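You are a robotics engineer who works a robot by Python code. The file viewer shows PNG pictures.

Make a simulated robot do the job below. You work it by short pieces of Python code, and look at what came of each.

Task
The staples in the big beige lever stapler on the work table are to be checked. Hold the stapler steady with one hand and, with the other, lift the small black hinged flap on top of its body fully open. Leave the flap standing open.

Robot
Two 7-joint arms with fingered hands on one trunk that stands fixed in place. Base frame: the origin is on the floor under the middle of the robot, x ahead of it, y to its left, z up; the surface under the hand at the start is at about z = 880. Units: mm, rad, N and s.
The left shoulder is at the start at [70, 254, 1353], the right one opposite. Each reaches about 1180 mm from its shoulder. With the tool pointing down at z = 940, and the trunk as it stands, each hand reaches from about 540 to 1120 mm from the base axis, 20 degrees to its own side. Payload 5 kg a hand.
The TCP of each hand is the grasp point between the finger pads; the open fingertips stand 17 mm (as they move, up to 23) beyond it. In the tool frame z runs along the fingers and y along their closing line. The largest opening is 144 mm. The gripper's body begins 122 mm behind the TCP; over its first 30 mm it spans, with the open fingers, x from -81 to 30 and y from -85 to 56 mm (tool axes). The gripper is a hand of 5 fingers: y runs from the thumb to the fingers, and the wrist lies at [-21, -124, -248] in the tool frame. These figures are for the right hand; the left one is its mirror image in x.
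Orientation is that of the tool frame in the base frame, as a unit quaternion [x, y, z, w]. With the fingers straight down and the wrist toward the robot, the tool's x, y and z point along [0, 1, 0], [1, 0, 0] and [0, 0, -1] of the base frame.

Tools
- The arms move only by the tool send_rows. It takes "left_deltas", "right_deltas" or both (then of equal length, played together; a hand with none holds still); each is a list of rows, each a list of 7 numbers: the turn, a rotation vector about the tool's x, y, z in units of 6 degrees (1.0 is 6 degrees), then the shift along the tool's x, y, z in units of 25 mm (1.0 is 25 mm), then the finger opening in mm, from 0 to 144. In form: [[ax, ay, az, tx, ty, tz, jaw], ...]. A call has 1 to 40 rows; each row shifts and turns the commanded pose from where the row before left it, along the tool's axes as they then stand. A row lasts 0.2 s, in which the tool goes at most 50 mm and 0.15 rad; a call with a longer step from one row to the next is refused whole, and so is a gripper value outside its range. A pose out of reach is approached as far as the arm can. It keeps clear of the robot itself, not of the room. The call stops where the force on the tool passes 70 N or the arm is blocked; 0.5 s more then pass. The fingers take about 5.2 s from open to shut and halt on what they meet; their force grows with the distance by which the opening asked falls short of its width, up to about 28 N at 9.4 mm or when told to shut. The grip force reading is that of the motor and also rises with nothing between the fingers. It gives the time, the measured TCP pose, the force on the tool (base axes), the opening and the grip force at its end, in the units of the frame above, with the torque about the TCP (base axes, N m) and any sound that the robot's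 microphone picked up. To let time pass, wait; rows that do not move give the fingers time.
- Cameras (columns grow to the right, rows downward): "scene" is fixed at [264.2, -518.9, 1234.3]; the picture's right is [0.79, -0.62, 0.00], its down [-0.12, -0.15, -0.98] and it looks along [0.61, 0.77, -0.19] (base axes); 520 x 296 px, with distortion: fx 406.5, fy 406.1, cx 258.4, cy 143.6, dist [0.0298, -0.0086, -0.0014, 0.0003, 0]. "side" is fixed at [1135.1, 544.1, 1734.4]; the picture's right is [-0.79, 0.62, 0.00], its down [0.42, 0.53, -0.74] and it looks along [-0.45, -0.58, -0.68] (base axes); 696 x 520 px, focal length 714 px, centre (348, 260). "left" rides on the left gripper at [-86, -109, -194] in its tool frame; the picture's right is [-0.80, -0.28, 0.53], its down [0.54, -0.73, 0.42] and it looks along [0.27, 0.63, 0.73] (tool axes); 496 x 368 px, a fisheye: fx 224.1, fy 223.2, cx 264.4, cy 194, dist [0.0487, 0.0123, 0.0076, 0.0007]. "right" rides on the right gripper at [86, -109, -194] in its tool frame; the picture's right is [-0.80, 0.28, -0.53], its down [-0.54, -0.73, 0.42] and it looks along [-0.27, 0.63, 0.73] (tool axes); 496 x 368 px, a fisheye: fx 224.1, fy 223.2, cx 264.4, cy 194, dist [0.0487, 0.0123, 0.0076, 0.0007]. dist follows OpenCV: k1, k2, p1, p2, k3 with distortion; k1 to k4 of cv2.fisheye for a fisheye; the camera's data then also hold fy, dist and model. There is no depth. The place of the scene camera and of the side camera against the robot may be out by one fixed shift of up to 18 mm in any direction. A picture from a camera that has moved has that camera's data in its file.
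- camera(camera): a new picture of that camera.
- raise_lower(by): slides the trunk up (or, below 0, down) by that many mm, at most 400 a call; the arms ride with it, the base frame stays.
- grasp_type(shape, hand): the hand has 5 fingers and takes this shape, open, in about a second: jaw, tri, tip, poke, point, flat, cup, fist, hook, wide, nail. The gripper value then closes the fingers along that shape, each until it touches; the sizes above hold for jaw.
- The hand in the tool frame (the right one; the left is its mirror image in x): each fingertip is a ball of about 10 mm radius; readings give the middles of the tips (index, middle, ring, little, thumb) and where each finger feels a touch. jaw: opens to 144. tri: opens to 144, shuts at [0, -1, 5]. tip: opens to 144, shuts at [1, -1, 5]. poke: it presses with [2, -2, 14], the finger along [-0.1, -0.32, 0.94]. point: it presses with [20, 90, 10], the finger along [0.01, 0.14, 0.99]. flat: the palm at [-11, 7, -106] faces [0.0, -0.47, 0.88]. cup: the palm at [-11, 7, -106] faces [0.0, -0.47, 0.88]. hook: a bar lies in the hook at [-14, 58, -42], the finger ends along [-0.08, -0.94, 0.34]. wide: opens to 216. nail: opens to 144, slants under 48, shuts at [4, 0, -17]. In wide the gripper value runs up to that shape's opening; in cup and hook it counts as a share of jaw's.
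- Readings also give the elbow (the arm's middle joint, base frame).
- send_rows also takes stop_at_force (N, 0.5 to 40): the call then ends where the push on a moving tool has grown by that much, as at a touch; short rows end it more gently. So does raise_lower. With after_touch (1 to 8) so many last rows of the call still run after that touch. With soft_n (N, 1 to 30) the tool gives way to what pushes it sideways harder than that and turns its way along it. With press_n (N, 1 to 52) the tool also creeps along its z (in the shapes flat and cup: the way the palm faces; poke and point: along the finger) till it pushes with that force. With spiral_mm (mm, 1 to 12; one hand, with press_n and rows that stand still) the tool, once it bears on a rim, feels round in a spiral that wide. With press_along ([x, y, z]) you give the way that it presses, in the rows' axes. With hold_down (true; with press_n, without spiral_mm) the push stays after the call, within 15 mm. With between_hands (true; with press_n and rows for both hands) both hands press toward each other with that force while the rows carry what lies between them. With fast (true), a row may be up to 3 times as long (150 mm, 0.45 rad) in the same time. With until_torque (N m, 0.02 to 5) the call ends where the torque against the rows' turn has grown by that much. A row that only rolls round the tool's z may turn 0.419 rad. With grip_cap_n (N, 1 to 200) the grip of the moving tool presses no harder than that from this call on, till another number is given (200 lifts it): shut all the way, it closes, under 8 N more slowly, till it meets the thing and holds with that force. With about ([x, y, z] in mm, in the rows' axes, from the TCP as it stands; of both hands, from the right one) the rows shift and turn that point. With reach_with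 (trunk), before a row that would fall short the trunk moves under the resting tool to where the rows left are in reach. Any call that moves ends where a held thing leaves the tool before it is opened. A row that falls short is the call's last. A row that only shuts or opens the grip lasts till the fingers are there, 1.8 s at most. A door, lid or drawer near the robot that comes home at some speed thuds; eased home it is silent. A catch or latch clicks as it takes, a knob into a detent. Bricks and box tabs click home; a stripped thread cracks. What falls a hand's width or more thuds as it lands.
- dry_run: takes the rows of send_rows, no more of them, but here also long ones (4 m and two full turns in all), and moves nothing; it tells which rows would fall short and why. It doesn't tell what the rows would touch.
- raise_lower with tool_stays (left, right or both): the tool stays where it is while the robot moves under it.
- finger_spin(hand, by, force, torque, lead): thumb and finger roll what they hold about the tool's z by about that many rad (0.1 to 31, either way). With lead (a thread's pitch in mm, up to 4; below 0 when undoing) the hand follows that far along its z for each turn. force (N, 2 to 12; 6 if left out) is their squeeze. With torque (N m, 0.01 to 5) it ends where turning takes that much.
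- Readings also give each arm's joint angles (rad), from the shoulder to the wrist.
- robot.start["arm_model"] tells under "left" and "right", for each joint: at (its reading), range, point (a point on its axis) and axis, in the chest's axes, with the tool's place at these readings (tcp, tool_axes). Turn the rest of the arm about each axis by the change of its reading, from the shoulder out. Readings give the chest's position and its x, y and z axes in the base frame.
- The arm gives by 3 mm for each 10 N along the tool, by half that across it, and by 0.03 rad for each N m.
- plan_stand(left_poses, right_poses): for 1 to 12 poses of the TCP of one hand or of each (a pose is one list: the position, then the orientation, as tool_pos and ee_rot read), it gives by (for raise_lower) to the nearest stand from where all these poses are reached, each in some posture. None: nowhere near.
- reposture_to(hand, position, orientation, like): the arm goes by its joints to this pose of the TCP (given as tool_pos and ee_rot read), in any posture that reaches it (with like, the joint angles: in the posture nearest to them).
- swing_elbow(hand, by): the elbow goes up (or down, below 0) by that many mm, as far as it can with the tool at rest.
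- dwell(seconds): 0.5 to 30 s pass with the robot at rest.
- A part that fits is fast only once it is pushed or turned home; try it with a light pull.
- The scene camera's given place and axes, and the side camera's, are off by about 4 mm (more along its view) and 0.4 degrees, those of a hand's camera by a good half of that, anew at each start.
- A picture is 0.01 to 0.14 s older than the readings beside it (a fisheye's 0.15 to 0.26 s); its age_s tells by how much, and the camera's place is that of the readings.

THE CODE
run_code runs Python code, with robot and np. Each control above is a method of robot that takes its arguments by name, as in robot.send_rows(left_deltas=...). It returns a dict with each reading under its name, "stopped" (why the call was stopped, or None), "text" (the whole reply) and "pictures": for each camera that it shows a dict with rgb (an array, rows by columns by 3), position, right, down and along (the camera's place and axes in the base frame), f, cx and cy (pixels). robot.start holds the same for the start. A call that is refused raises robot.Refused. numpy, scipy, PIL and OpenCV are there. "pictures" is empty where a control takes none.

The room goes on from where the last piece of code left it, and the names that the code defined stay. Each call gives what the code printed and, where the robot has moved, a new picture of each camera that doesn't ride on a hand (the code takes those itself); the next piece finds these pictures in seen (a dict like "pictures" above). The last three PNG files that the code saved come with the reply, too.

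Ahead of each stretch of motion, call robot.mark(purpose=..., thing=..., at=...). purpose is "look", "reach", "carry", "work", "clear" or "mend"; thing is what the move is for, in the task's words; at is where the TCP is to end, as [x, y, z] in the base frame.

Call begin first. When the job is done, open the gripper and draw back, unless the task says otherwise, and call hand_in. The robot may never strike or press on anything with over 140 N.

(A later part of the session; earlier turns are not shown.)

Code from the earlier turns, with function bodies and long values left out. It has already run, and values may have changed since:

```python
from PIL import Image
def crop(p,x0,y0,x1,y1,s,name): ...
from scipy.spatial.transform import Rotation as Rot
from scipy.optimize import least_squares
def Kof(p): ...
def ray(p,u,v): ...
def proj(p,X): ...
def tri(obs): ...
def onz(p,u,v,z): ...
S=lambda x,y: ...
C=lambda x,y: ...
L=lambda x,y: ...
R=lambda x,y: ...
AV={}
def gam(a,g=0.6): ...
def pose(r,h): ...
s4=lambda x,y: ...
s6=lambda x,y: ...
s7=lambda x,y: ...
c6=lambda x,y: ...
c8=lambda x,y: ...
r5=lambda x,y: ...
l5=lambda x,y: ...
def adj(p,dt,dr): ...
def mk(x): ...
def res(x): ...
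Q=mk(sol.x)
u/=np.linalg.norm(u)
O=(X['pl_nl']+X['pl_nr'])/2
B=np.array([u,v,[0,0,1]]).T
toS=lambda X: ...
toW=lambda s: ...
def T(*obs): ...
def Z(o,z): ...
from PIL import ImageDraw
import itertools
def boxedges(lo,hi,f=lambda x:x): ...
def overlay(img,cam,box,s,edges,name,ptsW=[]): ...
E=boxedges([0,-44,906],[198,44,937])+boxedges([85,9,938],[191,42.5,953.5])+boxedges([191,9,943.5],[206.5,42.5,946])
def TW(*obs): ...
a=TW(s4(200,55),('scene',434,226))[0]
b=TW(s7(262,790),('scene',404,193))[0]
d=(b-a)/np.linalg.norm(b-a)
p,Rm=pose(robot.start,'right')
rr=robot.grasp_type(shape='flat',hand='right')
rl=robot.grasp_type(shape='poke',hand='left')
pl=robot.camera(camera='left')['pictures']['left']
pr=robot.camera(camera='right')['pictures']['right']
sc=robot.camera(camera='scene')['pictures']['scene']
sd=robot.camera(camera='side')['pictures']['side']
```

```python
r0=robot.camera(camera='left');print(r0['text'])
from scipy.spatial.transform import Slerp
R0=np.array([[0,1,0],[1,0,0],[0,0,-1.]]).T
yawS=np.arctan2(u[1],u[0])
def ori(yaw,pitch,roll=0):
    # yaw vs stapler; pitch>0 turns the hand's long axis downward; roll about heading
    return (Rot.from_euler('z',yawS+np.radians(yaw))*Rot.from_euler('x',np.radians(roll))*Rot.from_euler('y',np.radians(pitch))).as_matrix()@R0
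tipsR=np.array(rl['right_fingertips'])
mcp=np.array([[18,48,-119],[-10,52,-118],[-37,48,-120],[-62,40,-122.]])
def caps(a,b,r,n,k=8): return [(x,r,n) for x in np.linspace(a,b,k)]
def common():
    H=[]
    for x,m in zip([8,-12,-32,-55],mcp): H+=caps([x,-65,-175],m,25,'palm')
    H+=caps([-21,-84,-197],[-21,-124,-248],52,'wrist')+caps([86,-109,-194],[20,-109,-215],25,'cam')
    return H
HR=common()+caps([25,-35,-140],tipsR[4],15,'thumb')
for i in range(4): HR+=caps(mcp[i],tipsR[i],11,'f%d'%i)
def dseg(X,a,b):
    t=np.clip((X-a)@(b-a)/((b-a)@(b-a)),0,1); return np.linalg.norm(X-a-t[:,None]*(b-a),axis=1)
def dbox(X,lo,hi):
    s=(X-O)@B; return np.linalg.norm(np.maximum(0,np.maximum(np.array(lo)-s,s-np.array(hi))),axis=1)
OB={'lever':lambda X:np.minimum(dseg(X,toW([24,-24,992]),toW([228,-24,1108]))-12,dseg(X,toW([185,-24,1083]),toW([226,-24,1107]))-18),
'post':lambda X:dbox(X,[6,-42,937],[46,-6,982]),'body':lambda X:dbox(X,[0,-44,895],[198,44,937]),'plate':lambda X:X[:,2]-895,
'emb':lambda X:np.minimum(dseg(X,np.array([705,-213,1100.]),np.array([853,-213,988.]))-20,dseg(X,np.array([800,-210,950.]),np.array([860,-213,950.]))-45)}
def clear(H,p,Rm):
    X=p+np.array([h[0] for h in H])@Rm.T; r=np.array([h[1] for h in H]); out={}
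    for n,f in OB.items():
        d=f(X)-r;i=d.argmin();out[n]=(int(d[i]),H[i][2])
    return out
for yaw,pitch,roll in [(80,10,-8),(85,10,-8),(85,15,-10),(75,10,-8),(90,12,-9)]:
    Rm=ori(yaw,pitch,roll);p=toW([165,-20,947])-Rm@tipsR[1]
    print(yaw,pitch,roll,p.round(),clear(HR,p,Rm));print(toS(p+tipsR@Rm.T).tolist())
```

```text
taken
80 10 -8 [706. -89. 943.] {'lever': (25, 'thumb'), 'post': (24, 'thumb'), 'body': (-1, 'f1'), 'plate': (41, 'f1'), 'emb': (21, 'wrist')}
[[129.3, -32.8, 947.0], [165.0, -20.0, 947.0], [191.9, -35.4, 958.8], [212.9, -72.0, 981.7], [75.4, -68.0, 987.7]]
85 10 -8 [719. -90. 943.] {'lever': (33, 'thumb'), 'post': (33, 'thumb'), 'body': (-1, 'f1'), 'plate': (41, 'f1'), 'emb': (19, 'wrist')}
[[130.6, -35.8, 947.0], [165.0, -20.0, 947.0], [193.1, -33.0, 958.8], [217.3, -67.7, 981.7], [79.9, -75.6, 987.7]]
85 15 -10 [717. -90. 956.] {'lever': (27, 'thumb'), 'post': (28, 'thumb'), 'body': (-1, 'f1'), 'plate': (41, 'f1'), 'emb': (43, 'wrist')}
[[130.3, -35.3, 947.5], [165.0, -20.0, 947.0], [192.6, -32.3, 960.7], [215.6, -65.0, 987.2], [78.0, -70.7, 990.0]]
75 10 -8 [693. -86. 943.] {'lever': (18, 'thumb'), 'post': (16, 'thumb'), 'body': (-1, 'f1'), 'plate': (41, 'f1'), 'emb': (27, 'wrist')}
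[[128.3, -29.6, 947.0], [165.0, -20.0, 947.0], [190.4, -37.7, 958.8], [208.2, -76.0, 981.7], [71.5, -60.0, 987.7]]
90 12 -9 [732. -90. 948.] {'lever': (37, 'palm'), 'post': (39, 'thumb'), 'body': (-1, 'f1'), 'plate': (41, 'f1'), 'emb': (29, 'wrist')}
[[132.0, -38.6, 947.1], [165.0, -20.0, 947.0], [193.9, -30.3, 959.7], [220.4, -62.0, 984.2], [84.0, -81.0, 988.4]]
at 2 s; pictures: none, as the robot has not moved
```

```python
def rows_from(p,Rm,path,jaw=144):
    rows=[]
    for q,Rq in path:
        rv=Rot.from_matrix(Rm.T@Rq).as_rotvec(); t=Rm.T@(q-p)
        rows.append([*(rv/np.radians(6)),*(t/25),jaw]); p,Rm=q,Rq
    return [[float(x) for x in r] for r in rows]
def bez(P_,t):
    P_=[np.array(x,float) for x in P_]
    while len(P_)>1: P_=[a*(1-t)+b*t for a,b in zip(P_,P_[1:])]
    return P_[0]
def ease(t): return .35*t+.65*(3*t*t-2*t**3)
def mkpath(p,Rm,pt,ctrl,Rend,n,rot_end=1.):
    sl=Slerp([0,1],Rot.from_matrix([Rm,Rend]));out=[]
    for i in range(1,n+1):
        t=ease(i/n);Rq=sl(min(1,t/rot_end)).as_matrix();out.append((bez([p+Rm@pt]+ctrl,t)-Rq@pt,Rq))
    return out
def stat(rows):
    a=np.array(rows);print('max step',np.linalg.norm(a[:,3:6],axis=1).max()*25,np.linalg.norm(a[:,:3],axis=1).max()*np.radians(6))
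pR,RR=pose(rl,'right');pL,RL=pose(rl,'left')
RRe=ori(82,15,-10)
N=20
pathR=mkpath(pR,RR,tipsR[1],[toW([215,-110,1110]),toW([168,-60,1000]),toW([168,-16,957])],RRe,N,.85)
for q,Rq in pathR: print(toS(q+Rq@tipsR[1]),clear(HR,q,Rq))
tipsL=np.array(rl['left_fingertips']);mir=np.array([-1,1,1.])
def modelL(tips):
    H=[(a*mir,r,n) for a,r,n in common()]+caps([-25,-35,-140],tips[4],13,'thumb')+caps(mcp[0]*mir,tips[0],10,'f0')
    for i in (1,2,3):
        pip=mcp[i]*mir+[0,-5,72];H+=caps(mcp[i]*mir,pip,13,'f%d'%i)+caps(pip,pip+[0,-35,3],12,'f%d'%i)+caps(pip+[0,-35,3],tips[i],11,'f%d'%i)
    return H
HL=modelL(tipsL)
RLe=ori(35,50,0)
pathL=mkpath(pL,RL,tipsL[0],[toW([230,260,1120]),toW([275,100,980]),toW([238,44,940])],RLe,N,.9)
for q,Rq in pathL[8:]: print(toS(q+Rq@tipsL[0]),clear(HL,q,Rq))
rowsR=rows_from(pR,RR,pathR);rowsL=rows_from(pL,RL,pathL);stat(rowsR);stat(rowsL)
print(robot.dry_run(left_deltas=rowsL,right_deltas=rowsR)['text'])
arc=[(toW([210,27,930])-RLe@tipsL[0],RLe)]+[(toW([85+112*np.cos(a),27,941+112*np.sin(a)])-RLe@tipsL[0],RLe) for a in np.radians(np.arange(10,121,10))]
print(robot.dry_run(left_deltas=rows_from(pL,RL,pathL+arc),right_deltas=rowsR+[[0,0,0,0,0,0,144]]*len(arc))['text'])
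```

```text
[ 254.2 -229.6 1182.8] {'lever': (140, 'thumb'), 'post': (285, 'thumb'), 'body': (281, 'f0'), 'plate': (276, 'f1'), 'emb': (109, 'f3')}
[ 250.3 -218.2 1175.3] {'lever': (131, 'thumb'), 'post': (271, 'thumb'), 'body': (268, 'f0'), 'plate': (269, 'f1'), 'emb': (104, 'f3')}
[ 245.4 -204.6 1165.7] {'lever': (121, 'thumb'), 'post': (255, 'thumb'), 'body': (253, 'f0'), 'plate': (259, 'f1'), 'emb': (99, 'f3')}
[ 239.5 -189.4 1154.2] {'lever': (111, 'thumb'), 'post': (237, 'thumb'), 'body': (235, 'f0'), 'plate': (248, 'f0'), 'emb': (94, 'f3')}
[ 233.  -173.3 1141. ] {'lever': (98, 'f0'), 'post': (217, 'thumb'), 'body': (216, 'f0'), 'plate': (234, 'f0'), 'emb': (91, 'f3')}
[ 226.  -156.8 1126.3] {'lever': (82, 'f0'), 'post': (196, 'thumb'), 'body': (196, 'f0'), 'plate': (219, 'f0'), 'emb': (89, 'f3')}
[ 218.6 -140.4 1110.3] {'lever': (67, 'f0'), 'post': (174, 'thumb'), 'body': (176, 'f0'), 'plate': (203, 'f0'), 'emb': (91, 'f3')}
[ 211.1 -124.6 1093.6] {'lever': (54, 'f0'), 'post': (153, 'thumb'), 'body': (156, 'f0'), 'plate': (186, 'f0'), 'emb': (91, 'palm')}
[ 203.8 -109.6 1076.5] {'lever': (44, 'f0'), 'post': (133, 'thumb'), 'body': (136, 'f0'), 'plate': (168, 'f0'), 'emb': (87, 'palm')}
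[ 196.8  -95.5 1059.4] {'lever': (39, 'f0'), 'post': (115, 'thumb'), 'body': (116, 'f0'), 'plate': (151, 'f0'), 'emb': (83, 'palm')}
[ 190.3  -82.5 1042.7] {'lever': (33, 'f0'), 'post': (98, 'thumb'), 'body': (98, 'f0'), 'plate': (135, 'f0'), 'emb': (79, 'palm')}
[ 184.6  -70.7 1026.9] {'lever': (31, 'f0'), 'post': (83, 'thumb'), 'body': (81, 'f0'), 'plate': (119, 'f0'), 'emb': (76, 'palm')}
[ 179.7  -60.1 1012.4] {'lever': (29, 'f0'), 'post': (71, 'thumb'), 'body': (66, 'f0'), 'plate': (105, 'f0'), 'emb': (71, 'wrist')}
[175.7 -50.5 999.3] {'lever': (29, 'f0'), 'post': (62, 'thumb'), 'body': (51, 'f1'), 'plate': (92, 'f0'), 'emb': (62, 'wrist')}
[172.7 -42.1 987.9] {'lever': (29, 'f0'), 'post': (56, 'thumb'), 'body': (39, 'f1'), 'plate': (81, 'f1'), 'emb': (57, 'wrist')}
[170.5 -34.7 978.3] {'lever': (28, 'f0'), 'post': (50, 'thumb'), 'body': (30, 'f1'), 'plate': (72, 'f1'), 'emb': (56, 'wrist')}
[169.2 -28.4 970.5] {'lever': (24, 'thumb'), 'post': (41, 'thumb'), 'body': (22, 'f1'), 'plate': (64, 'f1'), 'emb': (54, 'wrist')}
[168.4 -23.1 964.4] {'lever': (20, 'thumb'), 'post': (34, 'thumb'), 'body': (16, 'f1'), 'plate': (58, 'f1'), 'emb': (53, 'wrist')}
[168.1 -18.9 960. ] {'lever': (17, 'thumb'), 'post': (30, 'thumb'), 'body': (11, 'f1'), 'plate': (53, 'f1'), 'emb': (53, 'wrist')}
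[168. -16. 957.] {'lever': (16, 'thumb'), 'post': (27, 'thumb'), 'body': (9, 'f1'), 'plate': (51, 'f1'), 'emb': (54, 'wrist')}
[ 231.6  210.6 1066.5] {'lever': (178, 'thumb'), 'post': (287, 'f0'), 'body': (203, 'f0'), 'plate': (161, 'f0'), 'emb': (447, 'thumb')}
[ 238.6  186.4 1049.1] {'lever': (166, 'thumb'), 'post': (270, 'f0'), 'body': (175, 'f0'), 'plate': (144, 'f0'), 'emb': (424, 'thumb')}
[ 244.2  162.8 1031.6] {'lever': (155, 'thumb'), 'post': (255, 'f0'), 'body': (148, 'f0'), 'plate': (126, 'f0'), 'emb': (402, 'thumb')}
[ 248.1  140.5 1014.7] {'lever': (146, 'thumb'), 'post': (241, 'f0'), 'body': (123, 'f0'), 'plate': (109, 'f0'), 'emb': (382, 'thumb')}
[250.5 120.  998.8] {'lever': (138, 'cam'), 'post': (230, 'f0'), 'body': (101, 'f0'), 'plate': (93, 'f0'), 'emb': (363, 'thumb')}
[251.2 101.7 984.5] {'lever': (129, 'cam'), 'post': (221, 'f0'), 'body': (81, 'f0'), 'plate': (79, 'f0'), 'emb': (347, 'thumb')}
[250.6  85.9 972. ] {'lever': (123, 'cam'), 'post': (214, 'f0'), 'body': (65, 'f0'), 'plate': (67, 'f0'), 'emb': (334, 'thumb')}
[248.8  72.6 961.7] {'lever': (120, 'cam'), 'post': (207, 'f0'), 'body': (53, 'f0'), 'plate': (56, 'f0'), 'emb': (322, 'f0')}
[246.2  62.  953.4] {'lever': (118, 'cam'), 'post': (201, 'f0'), 'body': (43, 'f0'), 'plate': (47, 'thumb'), 'emb': (311, 'f0')}
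[243.2  53.8 947.2] {'lever': (108, 'wrist'), 'post': (196, 'f0'), 'body': (37, 'f0'), 'plate': (40, 'thumb'), 'emb': (302, 'f0')}
[240.3  47.9 942.8] {'lever': (101, 'wrist'), 'post': (191, 'f0'), 'body': (32, 'f0'), 'plate': (36, 'thumb'), 'emb': (296, 'f0')}
[238.  44. 940.] {'lever': (96, 'wrist'), 'post': (188, 'f0'), 'body': (30, 'f0'), 'plate': (33, 'thumb'), 'emb': (292, 'f0')}
max step 14.447701887753439 0.12178997904298232
max step 30.707428180678047 0.08274835682320049
right hand would fall short: row 13, 14, 15, 16 (row 13: joint 7 at its end (1 is at the shoulder); short by 13.0 mm and 0.105 rad; another posture of the arm reaches the last pose; with reach_with the robot looks for a place from which the rows are in reach)
left fingertips at the last pose, as now bent (base frame): [[791.0, 137.0, 941.0], [815.0, 178.0, 1002.0], [801.0, 198.0, 1013.0], [792.0, 214.0, 1017.0], [879.0, 140.0, 944.0]]
right fingertips at the last pose, as now bent (base frame): [[697.0, 50.0, 958.0], [729.0, 68.0, 958.0], [758.0, 57.0, 972.0], [784.0, 27.0, 999.0], [647.0, 10.0, 1000.0]]
right hand would fall short: row 13, 14, 15, 16 (row 13: joint 7 at its end (1 is at the shoulder); short by 13.0 mm and 0.105 rad; another posture of the arm reaches the last pose; with reach_with the robot looks for a place from which the rows are in reach)
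left fingertips at the last pose, as now bent (base frame): [[586.0, 92.0, 1039.0], [610.0, 133.0, 1099.0], [596.0, 153.0, 1110.0], [587.0, 169.0, 1114.0], [673.0, 95.0, 1041.0]]
right fingertips at the last pose, as now bent (base frame): [[697.0, 50.0, 958.0], [729.0, 68.0, 958.0], [758.0, 57.0, 972.0], [784.0, 27.0, 999.0], [647.0, 10.0, 1000.0]]
at 2 s; pictures: scene, side
```

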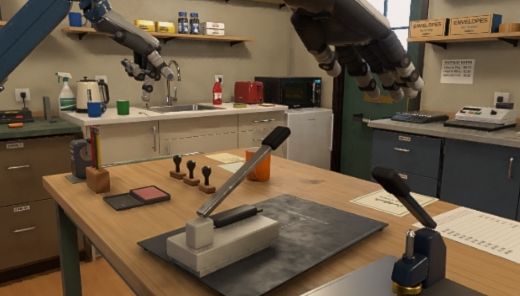

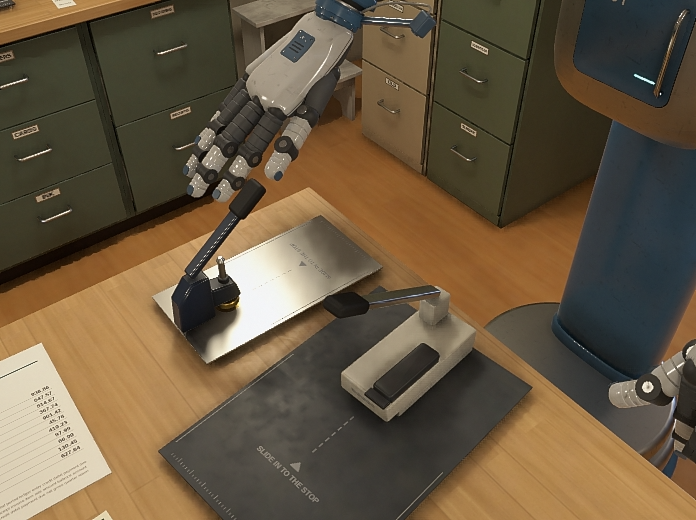

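```python
AM=robot.start['arm_model'];CP=np.array(robot.start['chest position']);CA=np.array(robot.start['chest axes']).T
def fk(h,q):
    m=AM[h];Rm=np.eye(3);t=np.zeros(3);J=[]
    for i in range(7):
        a=np.array(m['axis'][i]);a/=np.linalg.norm(a);pt=np.array(m['point'][i]);J.append(CP+CA@(Rm@pt+t))
        Ri=Rot.from_rotvec(a*(q[i]-m['at'][i])).as_matrix();t=t+Rm@(pt-Ri@pt);Rm=Rm@Ri
    return CP+CA@(Rm@np.array(m['tcp'])+t),CA@Rm@np.array(m['tool_axes']).T,np.array(J)
def ik(h,q0,p,Rm):
    def f(q):
        a,b,_=fk(h,q);return np.r_[(a-p)/100,Rot.from_matrix(b@Rm.T).as_rotvec()*3,0.02*(q-q0)]
    return least_squares(f,q0).x
def follow(h,q,path):
    out=[]
    for p_,R_ in path: q=ik(h,np.array(q),p_,R_);out.append(q)
    return np.array(out)
for yaw,pitch,roll,tip in [(82,15,-10,[168,-16]),(75,10,-8,[172,-18]),(70,5,-5,[175,-20]),(65,0,-2,[178,-22]),(65,5,-5,[178,-22]),(75,10,0,[172,-18]),(80,15,5,[172,-18]),(60,0,-2,[180,-24])]:
    Re=ori(yaw,pitch,roll)
    pa=mkpath(pR,RR,tipsR[1],[toW([215,-110,1110]),toW([tip[0],-60,1000]),toW(tip+[957])],Re,N,1.)
    qs=follow('right',rl['right_joint angles'],pa[1::2])
    print(yaw,pitch,roll,qs[-1].round(2),fk('right',qs[-1])[2][3].round(),clear(HR,pa[-1][0]-[0,0,10],Re),min(clear(HR,*x)['lever'][0] for x in pa))
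    print('   ',robot.dry_run(right_deltas=rows_from(pR,RR,pa))['text'].split('\n')[0][:200])
qs=follow('left',rl['left_joint angles'],pathL+arc);print(qs[::3].round(2))
```

```text
82 15 -10 [ 1.43  0.64 -1.63  1.74 -1.68  1.03 -3.64] [ 462. -507. 1296.] {'lever': (20, 'thumb'), 'post': (24, 'thumb'), 'body': (0, 'f1'), 'plate': (41, 'f1'), 'emb': (48, 'wrist')} 11
    right hand would fall short: row 15, 16, 17, 18, 19, 20 (row 15: joint 3, 7 at its end (1 is at the shoulder); short by 3.0 mm and 0.017 rad; another posture of the arm reaches the last pose; with rea
75 10 -8 [ 1.4   0.69 -1.63  1.77 -1.69  0.94 -3.54] [ 448. -524. 1286.] {'lever': (18, 'thumb'), 'post': (21, 'thumb'), 'body': (-1, 'f1'), 'plate': (41, 'f1'), 'emb': (28, 'wrist')} 7
    right hand would fall short: row 16, 17, 18, 19, 20 (row 16: joint 7 at its end (1 is at the shoulder); short by 4.0 mm and 0.035 rad; another posture of the arm reaches the last pose; with reach_with
70 5 -5 [ 1.36  0.73 -1.63  1.78 -1.67  0.86 -3.49] [ 435. -539. 1274.] {'lever': (19, 'thumb'), 'post': (21, 'thumb'), 'body': (-1, 'f1'), 'plate': (41, 'f1'), 'emb': (7, 'wrist')} 5
    right hand would fall short: row 16, 17, 18, 19, 20 (row 16: joint 7 at its end (1 is at the shoulder); short by 5.0 mm and 0.035 rad; another posture of the arm reaches the last pose; with reach_with
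65 0 -2 [ 1.33  0.76 -1.63  1.8  -1.66  0.75 -3.42] [ 422. -552. 1264.] {'lever': (19, 'thumb'), 'post': (21, 'thumb'), 'body': (-1, 'f1'), 'plate': (41, 'f1'), 'emb': (-7, 'wrist')} 2
    right hand would fall short: row 17, 18, 19 (row 17: joint 7 at its end (1 is at the shoulder); short by 5.0 mm and 0.035 rad; another posture of the arm reaches the last pose; with reach_with the rob
65 5 -5 [ 1.38  0.74 -1.65  1.83 -1.76  0.84 -3.32] [ 433. -542. 1278.] {'lever': (14, 'thumb'), 'post': (19, 'thumb'), 'body': (-1, 'f1'), 'plate': (41, 'f1'), 'emb': (17, 'wrist')} 0
    right hand would fall short: row 18, 19, 20 (row 18: joint 7 at its end (1 is at the shoulder); short by 4.0 mm and 0.017 rad; another posture of the arm reaches the last pose; with reach_with the rob
75 10 0 [ 1.35  0.66 -1.54  1.66 -1.54  1.06 -3.64] [ 454. -511. 1267.] {'lever': (16, 'thumb'), 'post': (30, 'thumb'), 'body': (-1, 'f1'), 'plate': (41, 'f1'), 'emb': (24, 'wrist')} 9
    right hand would fall short: row 15, 16, 17, 18, 19, 20 (row 15: joint 7 at its end (1 is at the shoulder); short by 7.0 mm and 0.07 rad; another posture of the arm reaches the last pose; with reach_w
80 15 5 [ 1.36  0.56 -1.49  1.51 -1.46  1.25 -3.76] [ 477. -473. 1267.] {'lever': (16, 'thumb'), 'post': (45, 'thumb'), 'body': (-1, 'f1'), 'plate': (41, 'f1'), 'emb': (55, 'wrist')} 13
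    right hand would fall short: row 13, 14, 15, 16, 17, 18, 19, 20 (row 13: joint 7 at its end (1 is at the shoulder); short by 5.0 mm and 0.035 rad; another posture of the arm reaches the last pose; wit
60 0 -2 [ 1.35  0.77 -1.67  1.86 -1.78  0.73 -3.23] [ 421. -556. 1270.] {'lever': (14, 'thumb'), 'post': (19, 'thumb'), 'body': (-1, 'f1'), 'plate': (41, 'f1'), 'emb': (7, 'wrist')} -3
    every row is in reach
[[ 0.57  0.89 -0.07  2.07  0.91 -1.78  0.45]
 [ 0.7   0.79 -0.21  1.97  0.85 -1.88  0.55]
 [ 0.81  0.64 -0.34  1.79  0.77 -1.97  0.69]
 [ 0.87  0.48 -0.41  1.57  0.72 -2.02  0.83]
 [ 0.91  0.34 -0.44  1.33  0.7  -2.03  0.97]
 [ 0.93  0.24 -0.42  1.14  0.7  -2.04  1.08]
 [ 0.91  0.21 -0.42  1.12  0.7  -2.02  1.12]
 [ 0.84  0.2  -0.4   1.31  0.72 -2.12  1.22]
 [ 0.84  0.2  -0.37  1.43  0.75 -2.23  1.29]
 [ 0.8   0.19 -0.33  1.6   0.79 -2.35  1.39]
 [ 0.72  0.17 -0.3   1.78  0.81 -2.44  1.48]]
at 2 s; pictures: scene, side
```

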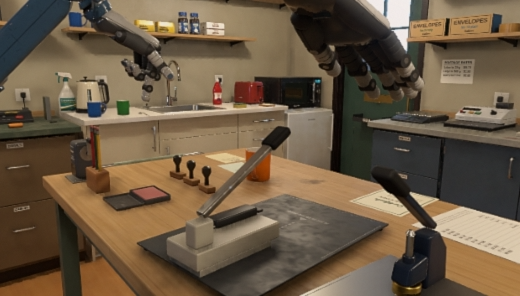

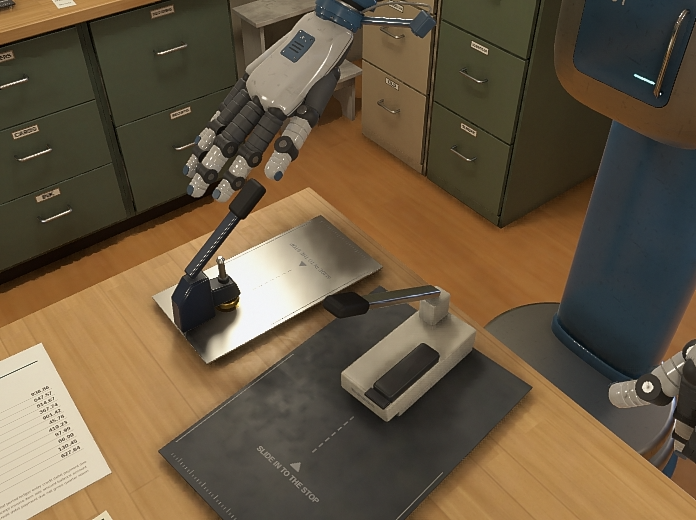

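```python
crop(gam(seen['side']['rgb']),170,20,370,220,6,'a.png');crop(gam(seen['scene']['rgb']),270,0,440,120,8,'b.png')
def lev(c):
    a=np.arctan2(1114-995,232-24);return np.array([24+c[0]*np.cos(a)-c[2]*np.sin(a),c[1],995+c[0]*np.sin(a)+c[2]*np.cos(a)])
E2=boxedges([0,-34,-10],[190,-13.5,0],lev)+boxedges([182,-40,-14],[242,-8,3],lev)+boxedges([6,-41,937],[44,-6,981])
overlay(gam(AV['scene']),Q['scene'],(160,115,300,280),7,E2,'c.png')
```

```text
at 2 s; pictures: a.png, b.png, c.png
```

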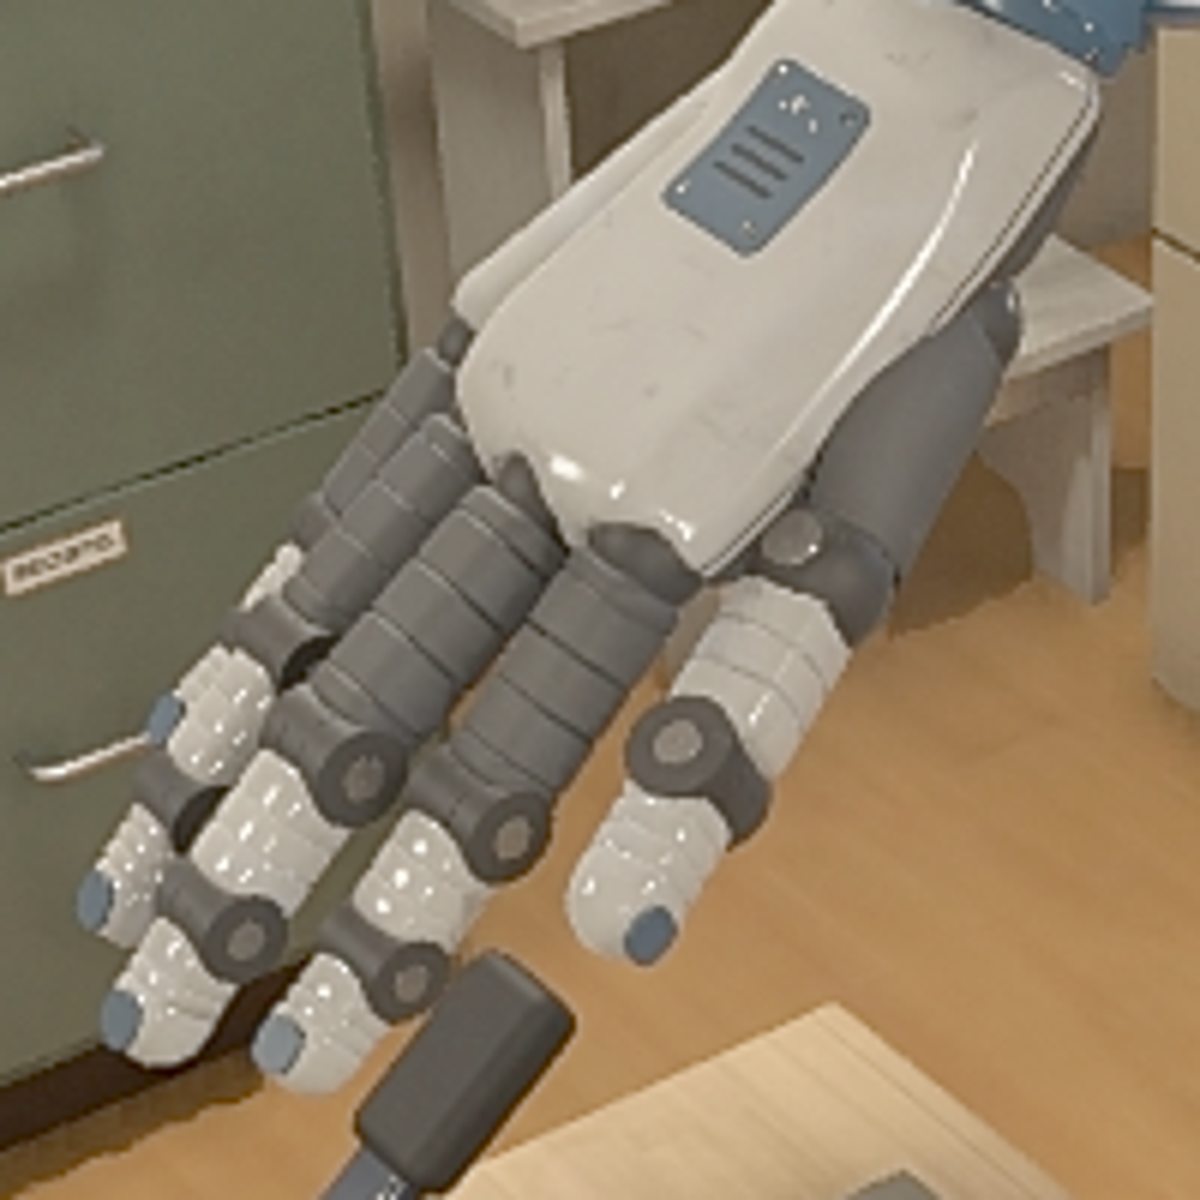

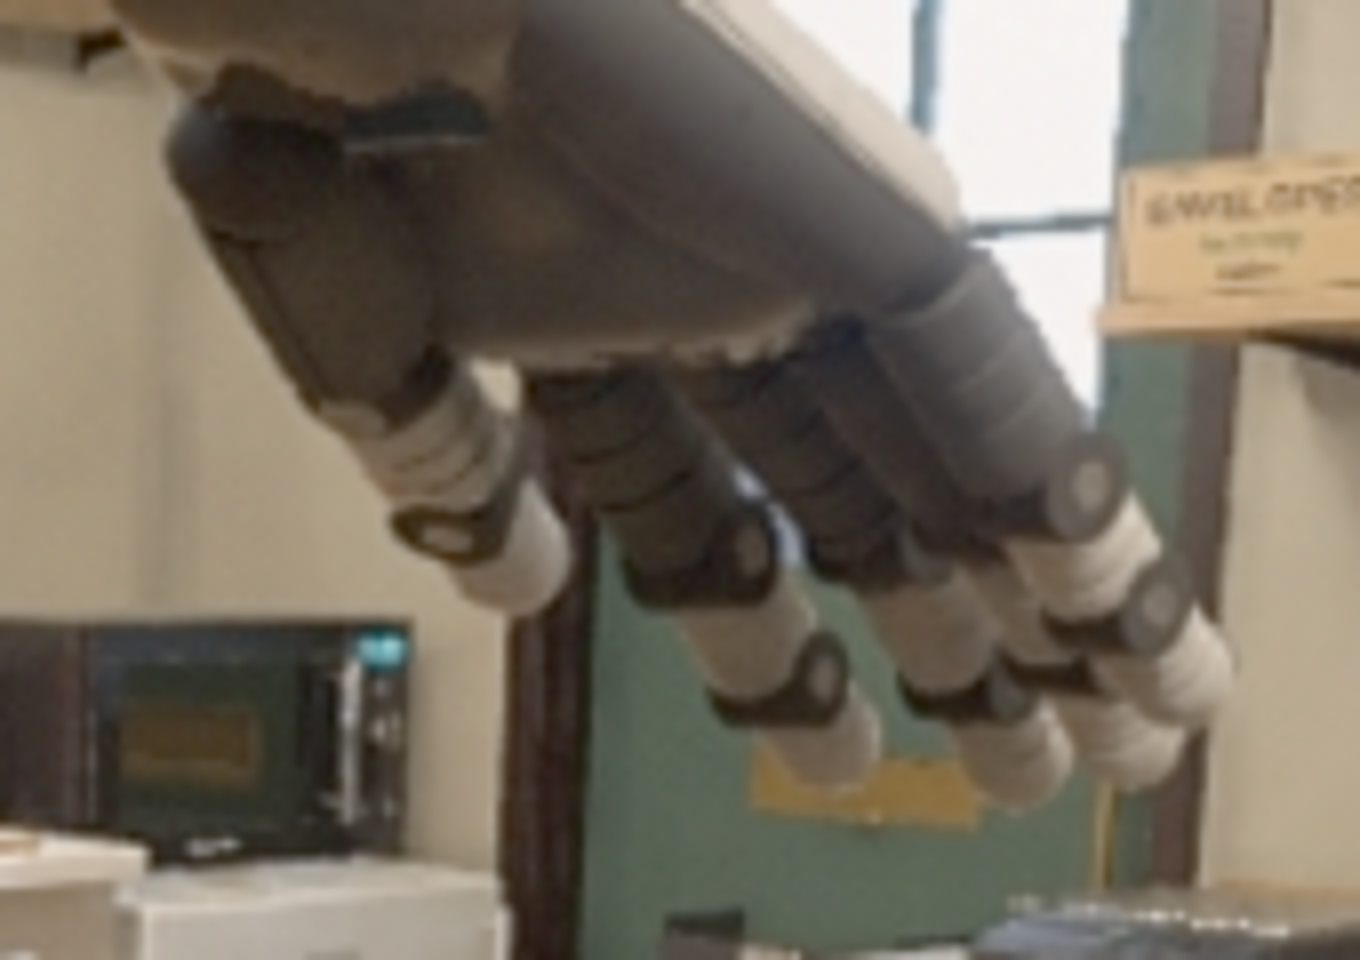

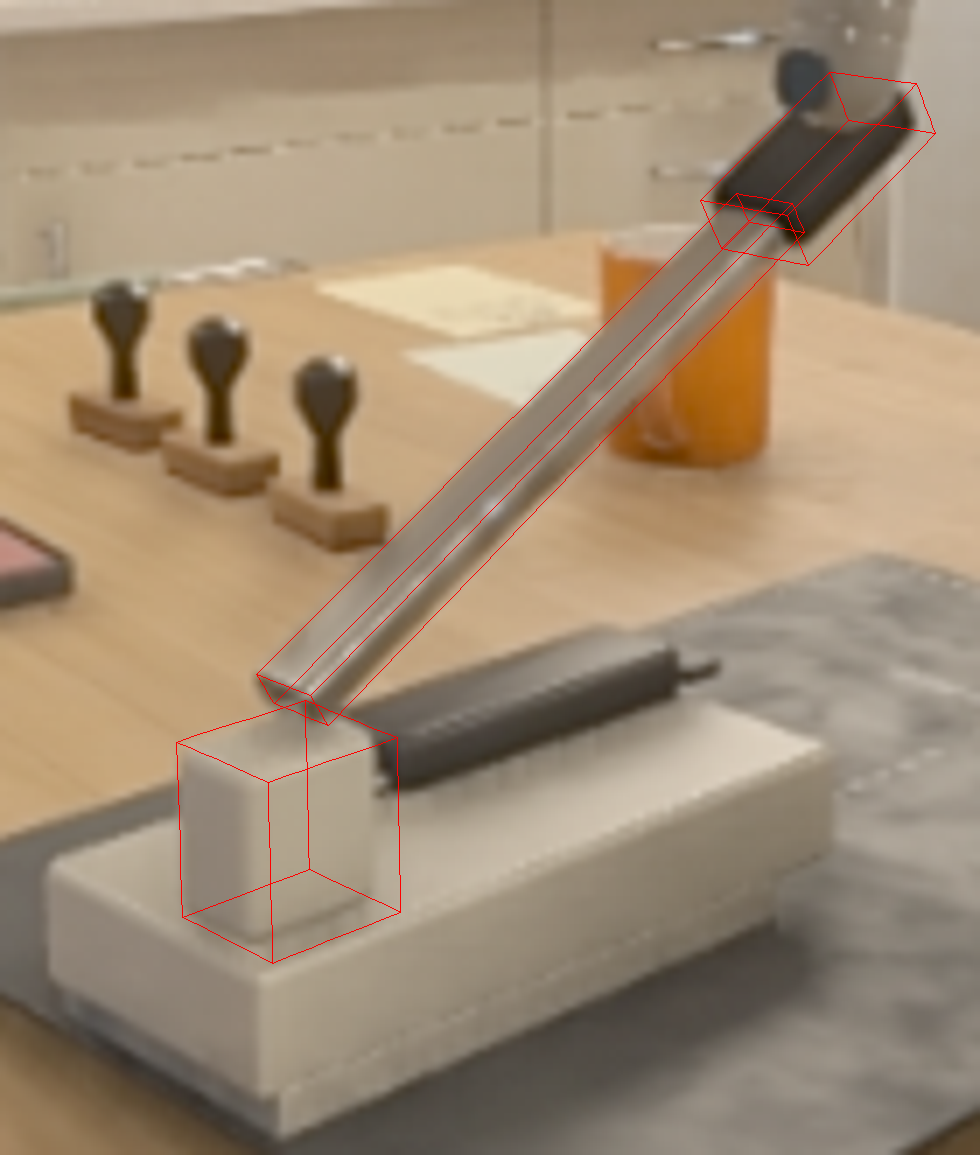

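```python
sa=lambda x,y:('side',170+x/6-.5,20+y/6-.5);cb=lambda x,y:('scene',270+x/8-.5,y/8-.5)
TH=[]
for n,o in dict(tip=(sa(622,905),cb(512,558)),ip=(sa(698,770),cb(465,505)),mcp=(sa(820,570),cb(385,390)),base=(sa(940,310),cb(260,160))).items():
    Xw,e=TW(*o);TH.append((Xw-pR)@RR);print(n,TH[-1].round(),e)
HR=common()+caps(tipsR[4],TH[1],12,'thumb')+[(TH[1],15,'thumb')]+caps(TH[1],TH[2],14,'thumb')+caps(TH[2],TH[3],17,'thumb')
for i in range(4): HR+=caps(mcp[i],tipsR[i],11,'f%d'%i)
def dlev(X):
    s=(X-O)@B-[24,0,995];a=np.arctan2(119,208);c=np.stack([s[:,0]*np.cos(a)+s[:,2]*np.sin(a),s[:,1],-s[:,0]*np.sin(a)+s[:,2]*np.cos(a)],1)
    f=lambda lo,hi:np.linalg.norm(np.maximum(0,np.maximum(np.array(lo)-c,c-np.array(hi))),axis=1)
    return np.minimum(f([0,-34,-9],[190,-13.5,0]),f([182,-39,-12],[240,-9,3]))
OB['lever']=dlev;OB['post']=lambda X:dbox(X,[6,-37,937],[40,-6,981])
def ikb(h,q0,p,Rm,mg=.12):
    rg=np.array(AM[h]['range'])
    def f(q):
        a,b,_=fk(h,q);return np.r_[(a-p)/100,Rot.from_matrix(b@Rm.T).as_rotvec()*3,0.02*(q-q0)]
    s=least_squares(f,np.clip(q0,rg[:,0]+mg+.01,rg[:,1]-mg-.01),bounds=(rg[:,0]+mg,rg[:,1]-mg));return s.x,np.linalg.norm(s.fun[:6])
for yaw in (50,55,60,65,70):
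  for pitch,roll in ((0,-3),(5,-6),(10,-9),(15,-12),(10,-15)):
    Re=ori(yaw,pitch,roll);T_=tipsR@Re.T;p=toW([180,-25,947])-T_[1];p[2]=947-T_[:2,2].min()
    q,e=ikb('right',np.array([1.36,.73,-1.63,1.78,-1.9,.86,-2.8]),p,Re);c=clear(HR,p,Re)
    print(yaw,pitch,roll,q.round(2),round(e,3),fk('right',q)[2][3].round(),c['lever'],c['post'],c['emb'],toS(p+T_[0]))
```

```text
tip [ 58.  81. -66.] [0.7, 0.7]
ip [ 42.  50. -77.] [0.1, 0.1]
mcp [ 20.   4. -96.] [0.6, 0.6]
base [  -1.  -46. -130.] [0.9, 0.9]
50 0 -3 [ 1.3   0.77 -1.66  1.96 -2.11  0.78 -2.82] 0.0 [ 416. -555. 1253.] (12, 'thumb') (23, 'thumb') (45, 'palm') [142.6 -18.8 947. ]
50 5 -6 [ 1.35  0.73 -1.68  1.97 -2.11  0.9  -2.78] 0.0 [ 433. -540. 1269.] (8, 'thumb') (23, 'thumb') (61, 'palm') [142.6 -18.6 947. ]
50 10 -9 [ 1.41  0.68 -1.7   1.98 -2.11  1.02 -2.74] 0.0 [ 451. -520. 1286.] (2, 'thumb') (24, 'thumb') (82, 'palm') [142.7 -18.2 947. ]
50 15 -12 [ 1.46  0.62 -1.72  1.97 -2.1   1.13 -2.71] 0.0 [ 469. -497. 1303.] (-4, 'thumb') (26, 'thumb') (106, 'palm') [142.8 -17.7 947. ]
50 10 -15 [ 1.4   0.66 -1.71  2.02 -2.25  1.09 -2.68] 0.0 [ 455. -514. 1283.] (0, 'palm') (18, 'thumb') (99, 'palm') [142.9 -18.4 947. ]
55 0 -3 [ 1.57  0.73 -1.99  1.91 -1.95  0.55 -2.88] 0.001 [ 441. -541. 1337.] (16, 'thumb') (25, 'thumb') (28, 'wrist') [142.2 -22.1 947. ]
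55 5 -6 [ 1.51  0.72 -1.86  1.93 -1.99  0.75 -2.88] 0.0 [ 444. -536. 1319.] (12, 'thumb') (25, 'thumb') (47, 'wrist') [142.2 -21.9 947. ]
55 10 -9 [ 1.44  0.69 -1.73  1.94 -2.03  0.95 -2.88] 0.0 [ 450. -525. 1297.] (8, 'thumb') (26, 'thumb') (70, 'palm') [142.3 -21.5 947. ]
55 15 -12 [ 1.47  0.64 -1.73  1.95 -2.05  1.08 -2.84] 0.0 [ 465. -504. 1306.] (1, 'palm') (26, 'thumb') (95, 'palm') [142.3 -21.  947. ]
55 10 -15 [ 1.42  0.68 -1.72  2.   -2.19  1.02 -2.81] 0.0 [ 450. -522. 1289.] (5, 'palm') (21, 'thumb') (85, 'palm') [142.5 -21.6 947. ]
60 0 -3 [ 1.89  0.53 -2.45  1.87 -1.77  0.18 -2.88] 0.045 [ 473. -471. 1458.] (20, 'thumb') (28, 'thumb') (9, 'wrist') [142.1 -25.4 947. ]
60 5 -6 [ 1.9   0.52 -2.39  1.88 -1.77  0.33 -2.88] 0.002 [ 474. -466. 1464.] (16, 'thumb') (27, 'thumb') (31, 'wrist') [142.1 -25.2 947. ]
60 10 -9 [ 1.81  0.57 -2.2   1.9  -1.85  0.6  -2.88] 0.001 [ 473. -484. 1428.] (13, 'thumb') (27, 'thumb') (56, 'wrist') [142.1 -24.8 947. ]
60 15 -12 [ 1.7   0.59 -2.02  1.92 -1.92  0.84 -2.88] 0.001 [ 476. -488. 1390.] (7, 'palm') (27, 'thumb') (82, 'wrist') [142.1 -24.3 947. ]
60 10 -15 [ 1.56  0.67 -1.88  1.96 -2.1   0.86 -2.88] 0.0 [ 457. -520. 1336.] (12, 'palm') (23, 'thumb') (72, 'wrist') [142.3 -24.9 947. ]
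65 0 -3 [ 1.88  0.53 -2.45  1.87 -1.84  0.17 -2.88] 0.244 [ 473. -473. 1455.] (25, 'thumb') (34, 'thumb') (-8, 'wrist') [142.3 -28.7 947. ]
65 5 -6 [ 1.93  0.49 -2.45  1.88 -1.82  0.27 -2.88] 0.179 [ 476. -456. 1475.] (21, 'thumb') (32, 'thumb') (16, 'wrist') [142.3 -28.5 947. ]
65 10 -9 [ 1.97  0.44 -2.45  1.89 -1.78  0.36 -2.88] 0.106 [ 479. -435. 1496.] (17, 'thumb') (30, 'thumb') (42, 'wrist') [142.2 -28.1 947. ]
65 15 -12 [ 2.01  0.39 -2.45  1.89 -1.74  0.45 -2.88] 0.028 [ 482. -410. 1515.] (13, 'palm') (28, 'thumb') (70, 'wrist') [142.2 -27.6 947. ]
65 10 -15 [ 1.82  0.57 -2.23  1.92 -1.98  0.58 -2.88] 0.001 [ 472. -484. 1434.] (19, 'palm') (26, 'thumb') (56, 'wrist') [142.4 -28.2 947. ]
70 0 -3 [ 1.87  0.54 -2.45  1.86 -1.92  0.15 -2.88] 0.441 [ 474. -473. 1451.] (32, 'thumb') (41, 'thumb') (-22, 'wrist') [142.7 -32.  947. ]
70 5 -6 [ 1.92  0.5  -2.45  1.88 -1.9   0.25 -2.88] 0.37 [ 477. -458. 1471.] (28, 'thumb') (38, 'thumb') (4, 'wrist') [142.7 -31.8 947. ]
70 10 -9 [ 1.96  0.45 -2.45  1.89 -1.86  0.34 -2.88] 0.29 [ 479. -439. 1491.] (23, 'thumb') (35, 'thumb') (31, 'wrist') [142.6 -31.4 947. ]
70 15 -12 [ 2.    0.4  -2.45  1.9  -1.83  0.43 -2.88] 0.203 [ 482. -416. 1511.] (18, 'thumb') (32, 'thumb') (59, 'wrist') [142.6 -30.9 947. ]
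70 10 -15 [ 1.97  0.46 -2.45  1.9  -1.92  0.35 -2.88] 0.062 [ 478. -439. 1494.] (24, 'thumb') (31, 'thumb') (42, 'wrist') [142.9 -31.5 947. ]
at 2 s; pictures: none, as the robot has not moved
```

```python
from scipy.optimize import minimize
RRe=ori(55,2,-4);endR=[181,-30,953]
HX=np.array([h[0] for h in HR]);Hr=np.array([h[1] for h in HR])
def pR_of(x): return mkpath(pR,RR,tipsR[1],[toW(x[:3]),toW(x[3:6]),toW(endR)],RRe,N,1.)
def cost(x):
    pa=pR_of(x);c=0
    for q,Rq in pa:
        X_=q+HX@Rq.T
        for n,m in (('lever',35),('post',30),('emb',45),('body',8)):
            c+=max(0,m-(OB[n](X_)-Hr).min())**2*(5 if n=='body' else 1)
    T_=np.array([q+Rq@tipsR[1] for q,Rq in pa]);return c+8*np.linalg.norm(np.diff(T_,axis=0),axis=1).sum()
s=minimize(cost,[200,-140,1080,185,-90,965],method='Powell',options=dict(maxfev=1500));print(s.x.round())
pathR=pR_of(s.x)
for q,Rq in pathR: print(toS(q+Rq@tipsR[1]),clear(HR,q,Rq))
rowsR=rows_from(pR,RR,pathR);stat(rowsR)
print(robot.dry_run(left_deltas=rows_from(pL,RL,pathL+arc),right_deltas=rowsR+[[0,0,0,0,0,0,144]]*len(arc))['text'])
q=np.array(rl['left_joint angles'])
for i,(p_,R_) in enumerate(pathL+arc):
    q,e=ikb('left',q,p_,R_)
    if i%3==1: print(i,q.round(2),round(e,3),fk('left',q)[2][3].round())
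```

```text
[ 219. -136. 1072.  240. -285. 1332.]
[ 254.6 -231.6 1180.8] {'lever': (145, 'thumb'), 'post': (288, 'thumb'), 'body': (280, 'f0'), 'plate': (274, 'f1'), 'emb': (106, 'f3')}
[ 251.5 -223.7 1172.5] {'lever': (137, 'thumb'), 'post': (277, 'thumb'), 'body': (269, 'f0'), 'plate': (266, 'f1'), 'emb': (99, 'f3')}
[ 248.  -215.7 1164.7] {'lever': (130, 'thumb'), 'post': (267, 'thumb'), 'body': (258, 'f0'), 'plate': (258, 'f1'), 'emb': (94, 'f3')}
[ 244.4 -208.4 1158.7] {'lever': (126, 'thumb'), 'post': (258, 'thumb'), 'body': (249, 'f0'), 'plate': (252, 'f1'), 'emb': (90, 'f3')}
[ 240.9 -202.6 1155.5] {'lever': (125, 'thumb'), 'post': (253, 'thumb'), 'body': (243, 'f0'), 'plate': (249, 'f1'), 'emb': (88, 'f3')}
[ 237.7 -198.5 1155.4] {'lever': (125, 'f0'), 'post': (249, 'thumb'), 'body': (241, 'f0'), 'plate': (249, 'f1'), 'emb': (89, 'f3')}
[ 234.8 -196.  1157.8] {'lever': (126, 'f0'), 'post': (249, 'thumb'), 'body': (242, 'f0'), 'plate': (251, 'f1'), 'emb': (92, 'f3')}
[ 232.2 -194.6 1162. ] {'lever': (128, 'f0'), 'post': (251, 'thumb'), 'body': (246, 'f0'), 'plate': (255, 'f1'), 'emb': (97, 'f3')}
[ 229.6 -193.4 1166.3] {'lever': (131, 'f0'), 'post': (254, 'thumb'), 'body': (250, 'f0'), 'plate': (260, 'f1'), 'emb': (102, 'f3')}
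[ 226.9 -191.2 1168.9] {'lever': (133, 'f0'), 'post': (256, 'thumb'), 'body': (252, 'f0'), 'plate': (262, 'f1'), 'emb': (106, 'f3')}
[ 224.  -187.1 1168.2] {'lever': (132, 'f0'), 'post': (255, 'thumb'), 'body': (250, 'f0'), 'plate': (262, 'f1'), 'emb': (108, 'f3')}
[ 220.6 -180.  1162.3] {'lever': (126, 'f0'), 'post': (248, 'thumb'), 'body': (243, 'f0'), 'plate': (256, 'f0'), 'emb': (107, 'f3')}
[ 216.7 -169.1 1150.3] {'lever': (115, 'f0'), 'post': (234, 'thumb'), 'body': (228, 'f0'), 'plate': (244, 'f0'), 'emb': (102, 'f3')}
[ 212.1 -154.3 1131.5] {'lever': (98, 'f0'), 'post': (213, 'thumb'), 'body': (206, 'f0'), 'plate': (225, 'f0'), 'emb': (91, 'thumb')}
[ 206.8 -135.6 1106.2] {'lever': (77, 'f0'), 'post': (184, 'thumb'), 'body': (176, 'f0'), 'plate': (199, 'f0'), 'emb': (81, 'thumb')}
[ 201.2 -113.9 1075.7] {'lever': (58, 'f0'), 'post': (150, 'thumb'), 'body': (140, 'f0'), 'plate': (169, 'f0'), 'emb': (63, 'palm')}
[ 195.4  -90.5 1042.1] {'lever': (41, 'f0'), 'post': (112, 'thumb'), 'body': (101, 'f0'), 'plate': (135, 'f0'), 'emb': (45, 'palm')}
[ 189.8  -67.3 1008.2] {'lever': (30, 'thumb'), 'post': (75, 'thumb'), 'body': (62, 'f0'), 'plate': (101, 'f0'), 'emb': (32, 'palm')}
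[184.8 -46.4 977.3] {'lever': (11, 'thumb'), 'post': (45, 'thumb'), 'body': (29, 'f0'), 'plate': (71, 'f0'), 'emb': (26, 'palm')}
[181. -30. 953.] {'lever': (12, 'thumb'), 'post': (28, 'thumb'), 'body': (4, 'f0'), 'plate': (46, 'f0'), 'emb': (31, 'palm')}
max step 38.395877881631925 0.07234570808129118
every row is in reach
left fingertips at the last pose, as now bent (base frame): [[586.0, 92.0, 1039.0], [610.0, 133.0, 1099.0], [596.0, 153.0, 1110.0], [587.0, 169.0, 1114.0], [673.0, 95.0, 1041.0]]
right fingertips at the last pose, as now bent (base frame): [[707.0, 53.0, 954.0], [744.0, 56.0, 954.0], [765.0, 31.0, 963.0], [776.0, -13.0, 979.0], [644.0, 29.0, 990.0]]
1 [ 0.61  0.87 -0.11  2.04  0.89 -1.81  0.48] 0.0 [ 273.  608. 1122.]
4 [ 0.75  0.78 -0.29  1.92  0.85 -1.89  0.62] 0.0 [ 327.  576. 1129.]
7 [ 0.91  0.71 -0.54  1.72  0.91 -1.89  0.84] 0.0 [ 378.  546. 1152.]
10 [ 0.99  0.58 -0.69  1.49  0.96 -1.89  1.02] 0.0 [ 423.  492. 1156.]
13 [ 1.02  0.45 -0.74  1.26  1.   -1.89  1.14] 0.0 [ 452.  437. 1151.]
16 [ 1.03  0.37 -0.75  1.11  1.05 -1.89  1.24] 0.0 [ 464.  401. 1145.]
19 [ 1.01  0.35 -0.76  1.12  1.05 -1.87  1.26] 0.0 [ 462.  393. 1136.]
22 [ 1.03  0.44 -0.86  1.34  1.2  -1.89  1.44] 0.0 [ 454.  430. 1148.]
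25 [ 1.1   0.52 -0.94  1.48  1.35 -1.89  1.57] 0.0 [ 453.  463. 1180.]
28 [ 1.1   0.59 -0.97  1.66  1.44 -1.89  1.71] 0.0 [ 440.  492. 1189.]
31 [ 1.05  0.65 -0.96  1.83  1.46 -1.88  1.82] 0.0 [ 420.  512. 1177.]
at 2 s; pictures: scene, side
```

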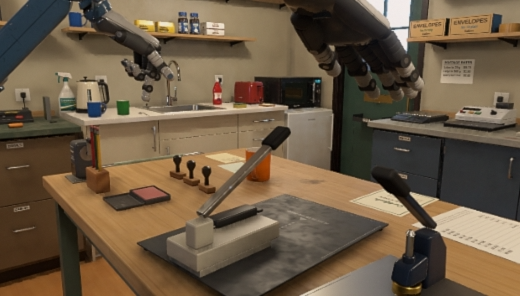

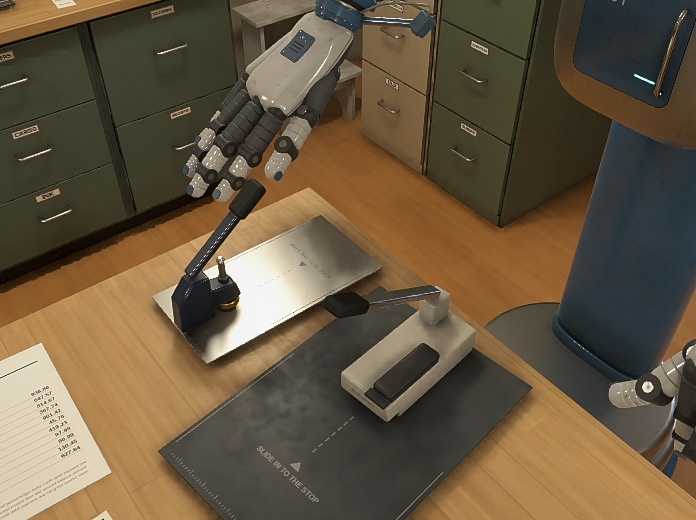

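```python
RRe=ori(55,3,-5)
pathR=mkpath(pR,RR,tipsR[1],[toW([215,-150,1110]),toW([186,-95,1020]),toW([182,-55,970])],RRe,N,1.)
for q,Rq in pathR[1::2]: print(toS(q+Rq@tipsR[1]),clear(HR,q,Rq))
for t in np.linspace([182,-55,970],[182,-31,951],4).tolist()+[[182,-31,947],[182,-31,940]]: print(t,clear(HR,toW(t)-RRe@tipsR[1],RRe))
rowsR=rows_from(pR,RR,pathR);stat(rowsR)
print(robot.dry_run(left_deltas=rowsL,right_deltas=rowsR)['text'])
```

```text
[ 250.5 -224.2 1175.5] {'lever': (139, 'thumb'), 'post': (280, 'thumb'), 'body': (271, 'f0'), 'plate': (269, 'f1'), 'emb': (101, 'f3')}
[ 240.5 -203.5 1155.3] {'lever': (122, 'thumb'), 'post': (252, 'thumb'), 'body': (243, 'f0'), 'plate': (249, 'f1'), 'emb': (86, 'f3')}
[ 228.6 -178.9 1129.2] {'lever': (101, 'thumb'), 'post': (217, 'thumb'), 'body': (208, 'f0'), 'plate': (223, 'f1'), 'emb': (73, 'f3')}
[ 216.5 -153.2 1099.4] {'lever': (77, 'f0'), 'post': (177, 'thumb'), 'body': (171, 'f0'), 'plate': (193, 'f1'), 'emb': (67, 'f3')}
[ 205.3 -128.5 1068.5] {'lever': (57, 'f0'), 'post': (139, 'thumb'), 'body': (134, 'f0'), 'plate': (162, 'f0'), 'emb': (61, 'palm')}
[ 196.  -106.3 1039. ] {'lever': (44, 'thumb'), 'post': (105, 'thumb'), 'body': (100, 'f0'), 'plate': (132, 'f0'), 'emb': (52, 'palm')}
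[ 189.3  -87.4 1013.3] {'lever': (30, 'thumb'), 'post': (78, 'thumb'), 'body': (70, 'f0'), 'plate': (106, 'f0'), 'emb': (44, 'palm')}
[185.  -72.4 992.8] {'lever': (23, 'thumb'), 'post': (59, 'thumb'), 'body': (47, 'f0'), 'plate': (86, 'f0'), 'emb': (34, 'palm')}
[182.8 -61.5 978.3] {'lever': (21, 'thumb'), 'post': (48, 'thumb'), 'body': (31, 'f0'), 'plate': (71, 'f0'), 'emb': (25, 'palm')}
[182. -55. 970.] {'lever': (22, 'thumb'), 'post': (43, 'thumb'), 'body': (22, 'f0'), 'plate': (63, 'f0'), 'emb': (19, 'palm')}
[182.0, -55.0, 970.0] {'lever': (22, 'thumb'), 'post': (43, 'thumb'), 'body': (22, 'f0'), 'plate': (63, 'f0'), 'emb': (19, 'palm')}
[182.0, -47.0, 963.6666666666666] {'lever': (16, 'thumb'), 'post': (37, 'thumb'), 'body': (15, 'f0'), 'plate': (57, 'f0'), 'emb': (23, 'palm')}
[182.0, -39.0, 957.3333333333334] {'lever': (13, 'thumb'), 'post': (31, 'thumb'), 'body': (8, 'f0'), 'plate': (50, 'f0'), 'emb': (28, 'palm')}
[182.0, -31.0, 951.0] {'lever': (14, 'thumb'), 'post': (28, 'thumb'), 'body': (2, 'f0'), 'plate': (44, 'f0'), 'emb': (34, 'palm')}
[182, -31, 947] {'lever': (17, 'thumb'), 'post': (28, 'thumb'), 'body': (-1, 'f0'), 'plate': (40, 'f0'), 'emb': (34, 'wrist')}
[182, -31, 940] {'lever': (23, 'thumb'), 'post': (28, 'thumb'), 'body': (-8, 'f0'), 'plate': (33, 'f0'), 'emb': (32, 'wrist')}
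max step 15.814215940537835 0.07238825586649822
every row is in reach
left fingertips at the last pose, as now bent (base frame): [[791.0, 137.0, 941.0], [815.0, 178.0, 1002.0], [801.0, 198.0, 1013.0], [792.0, 214.0, 1017.0], [879.0, 140.0, 944.0]]
right fingertips at the last pose, as now bent (base frame): [[712.0, 29.0, 970.0], [748.0, 31.0, 971.0], [769.0, 7.0, 980.0], [780.0, -37.0, 998.0], [648.0, 5.0, 1007.0]]
at 2 s; pictures: scene, side
```

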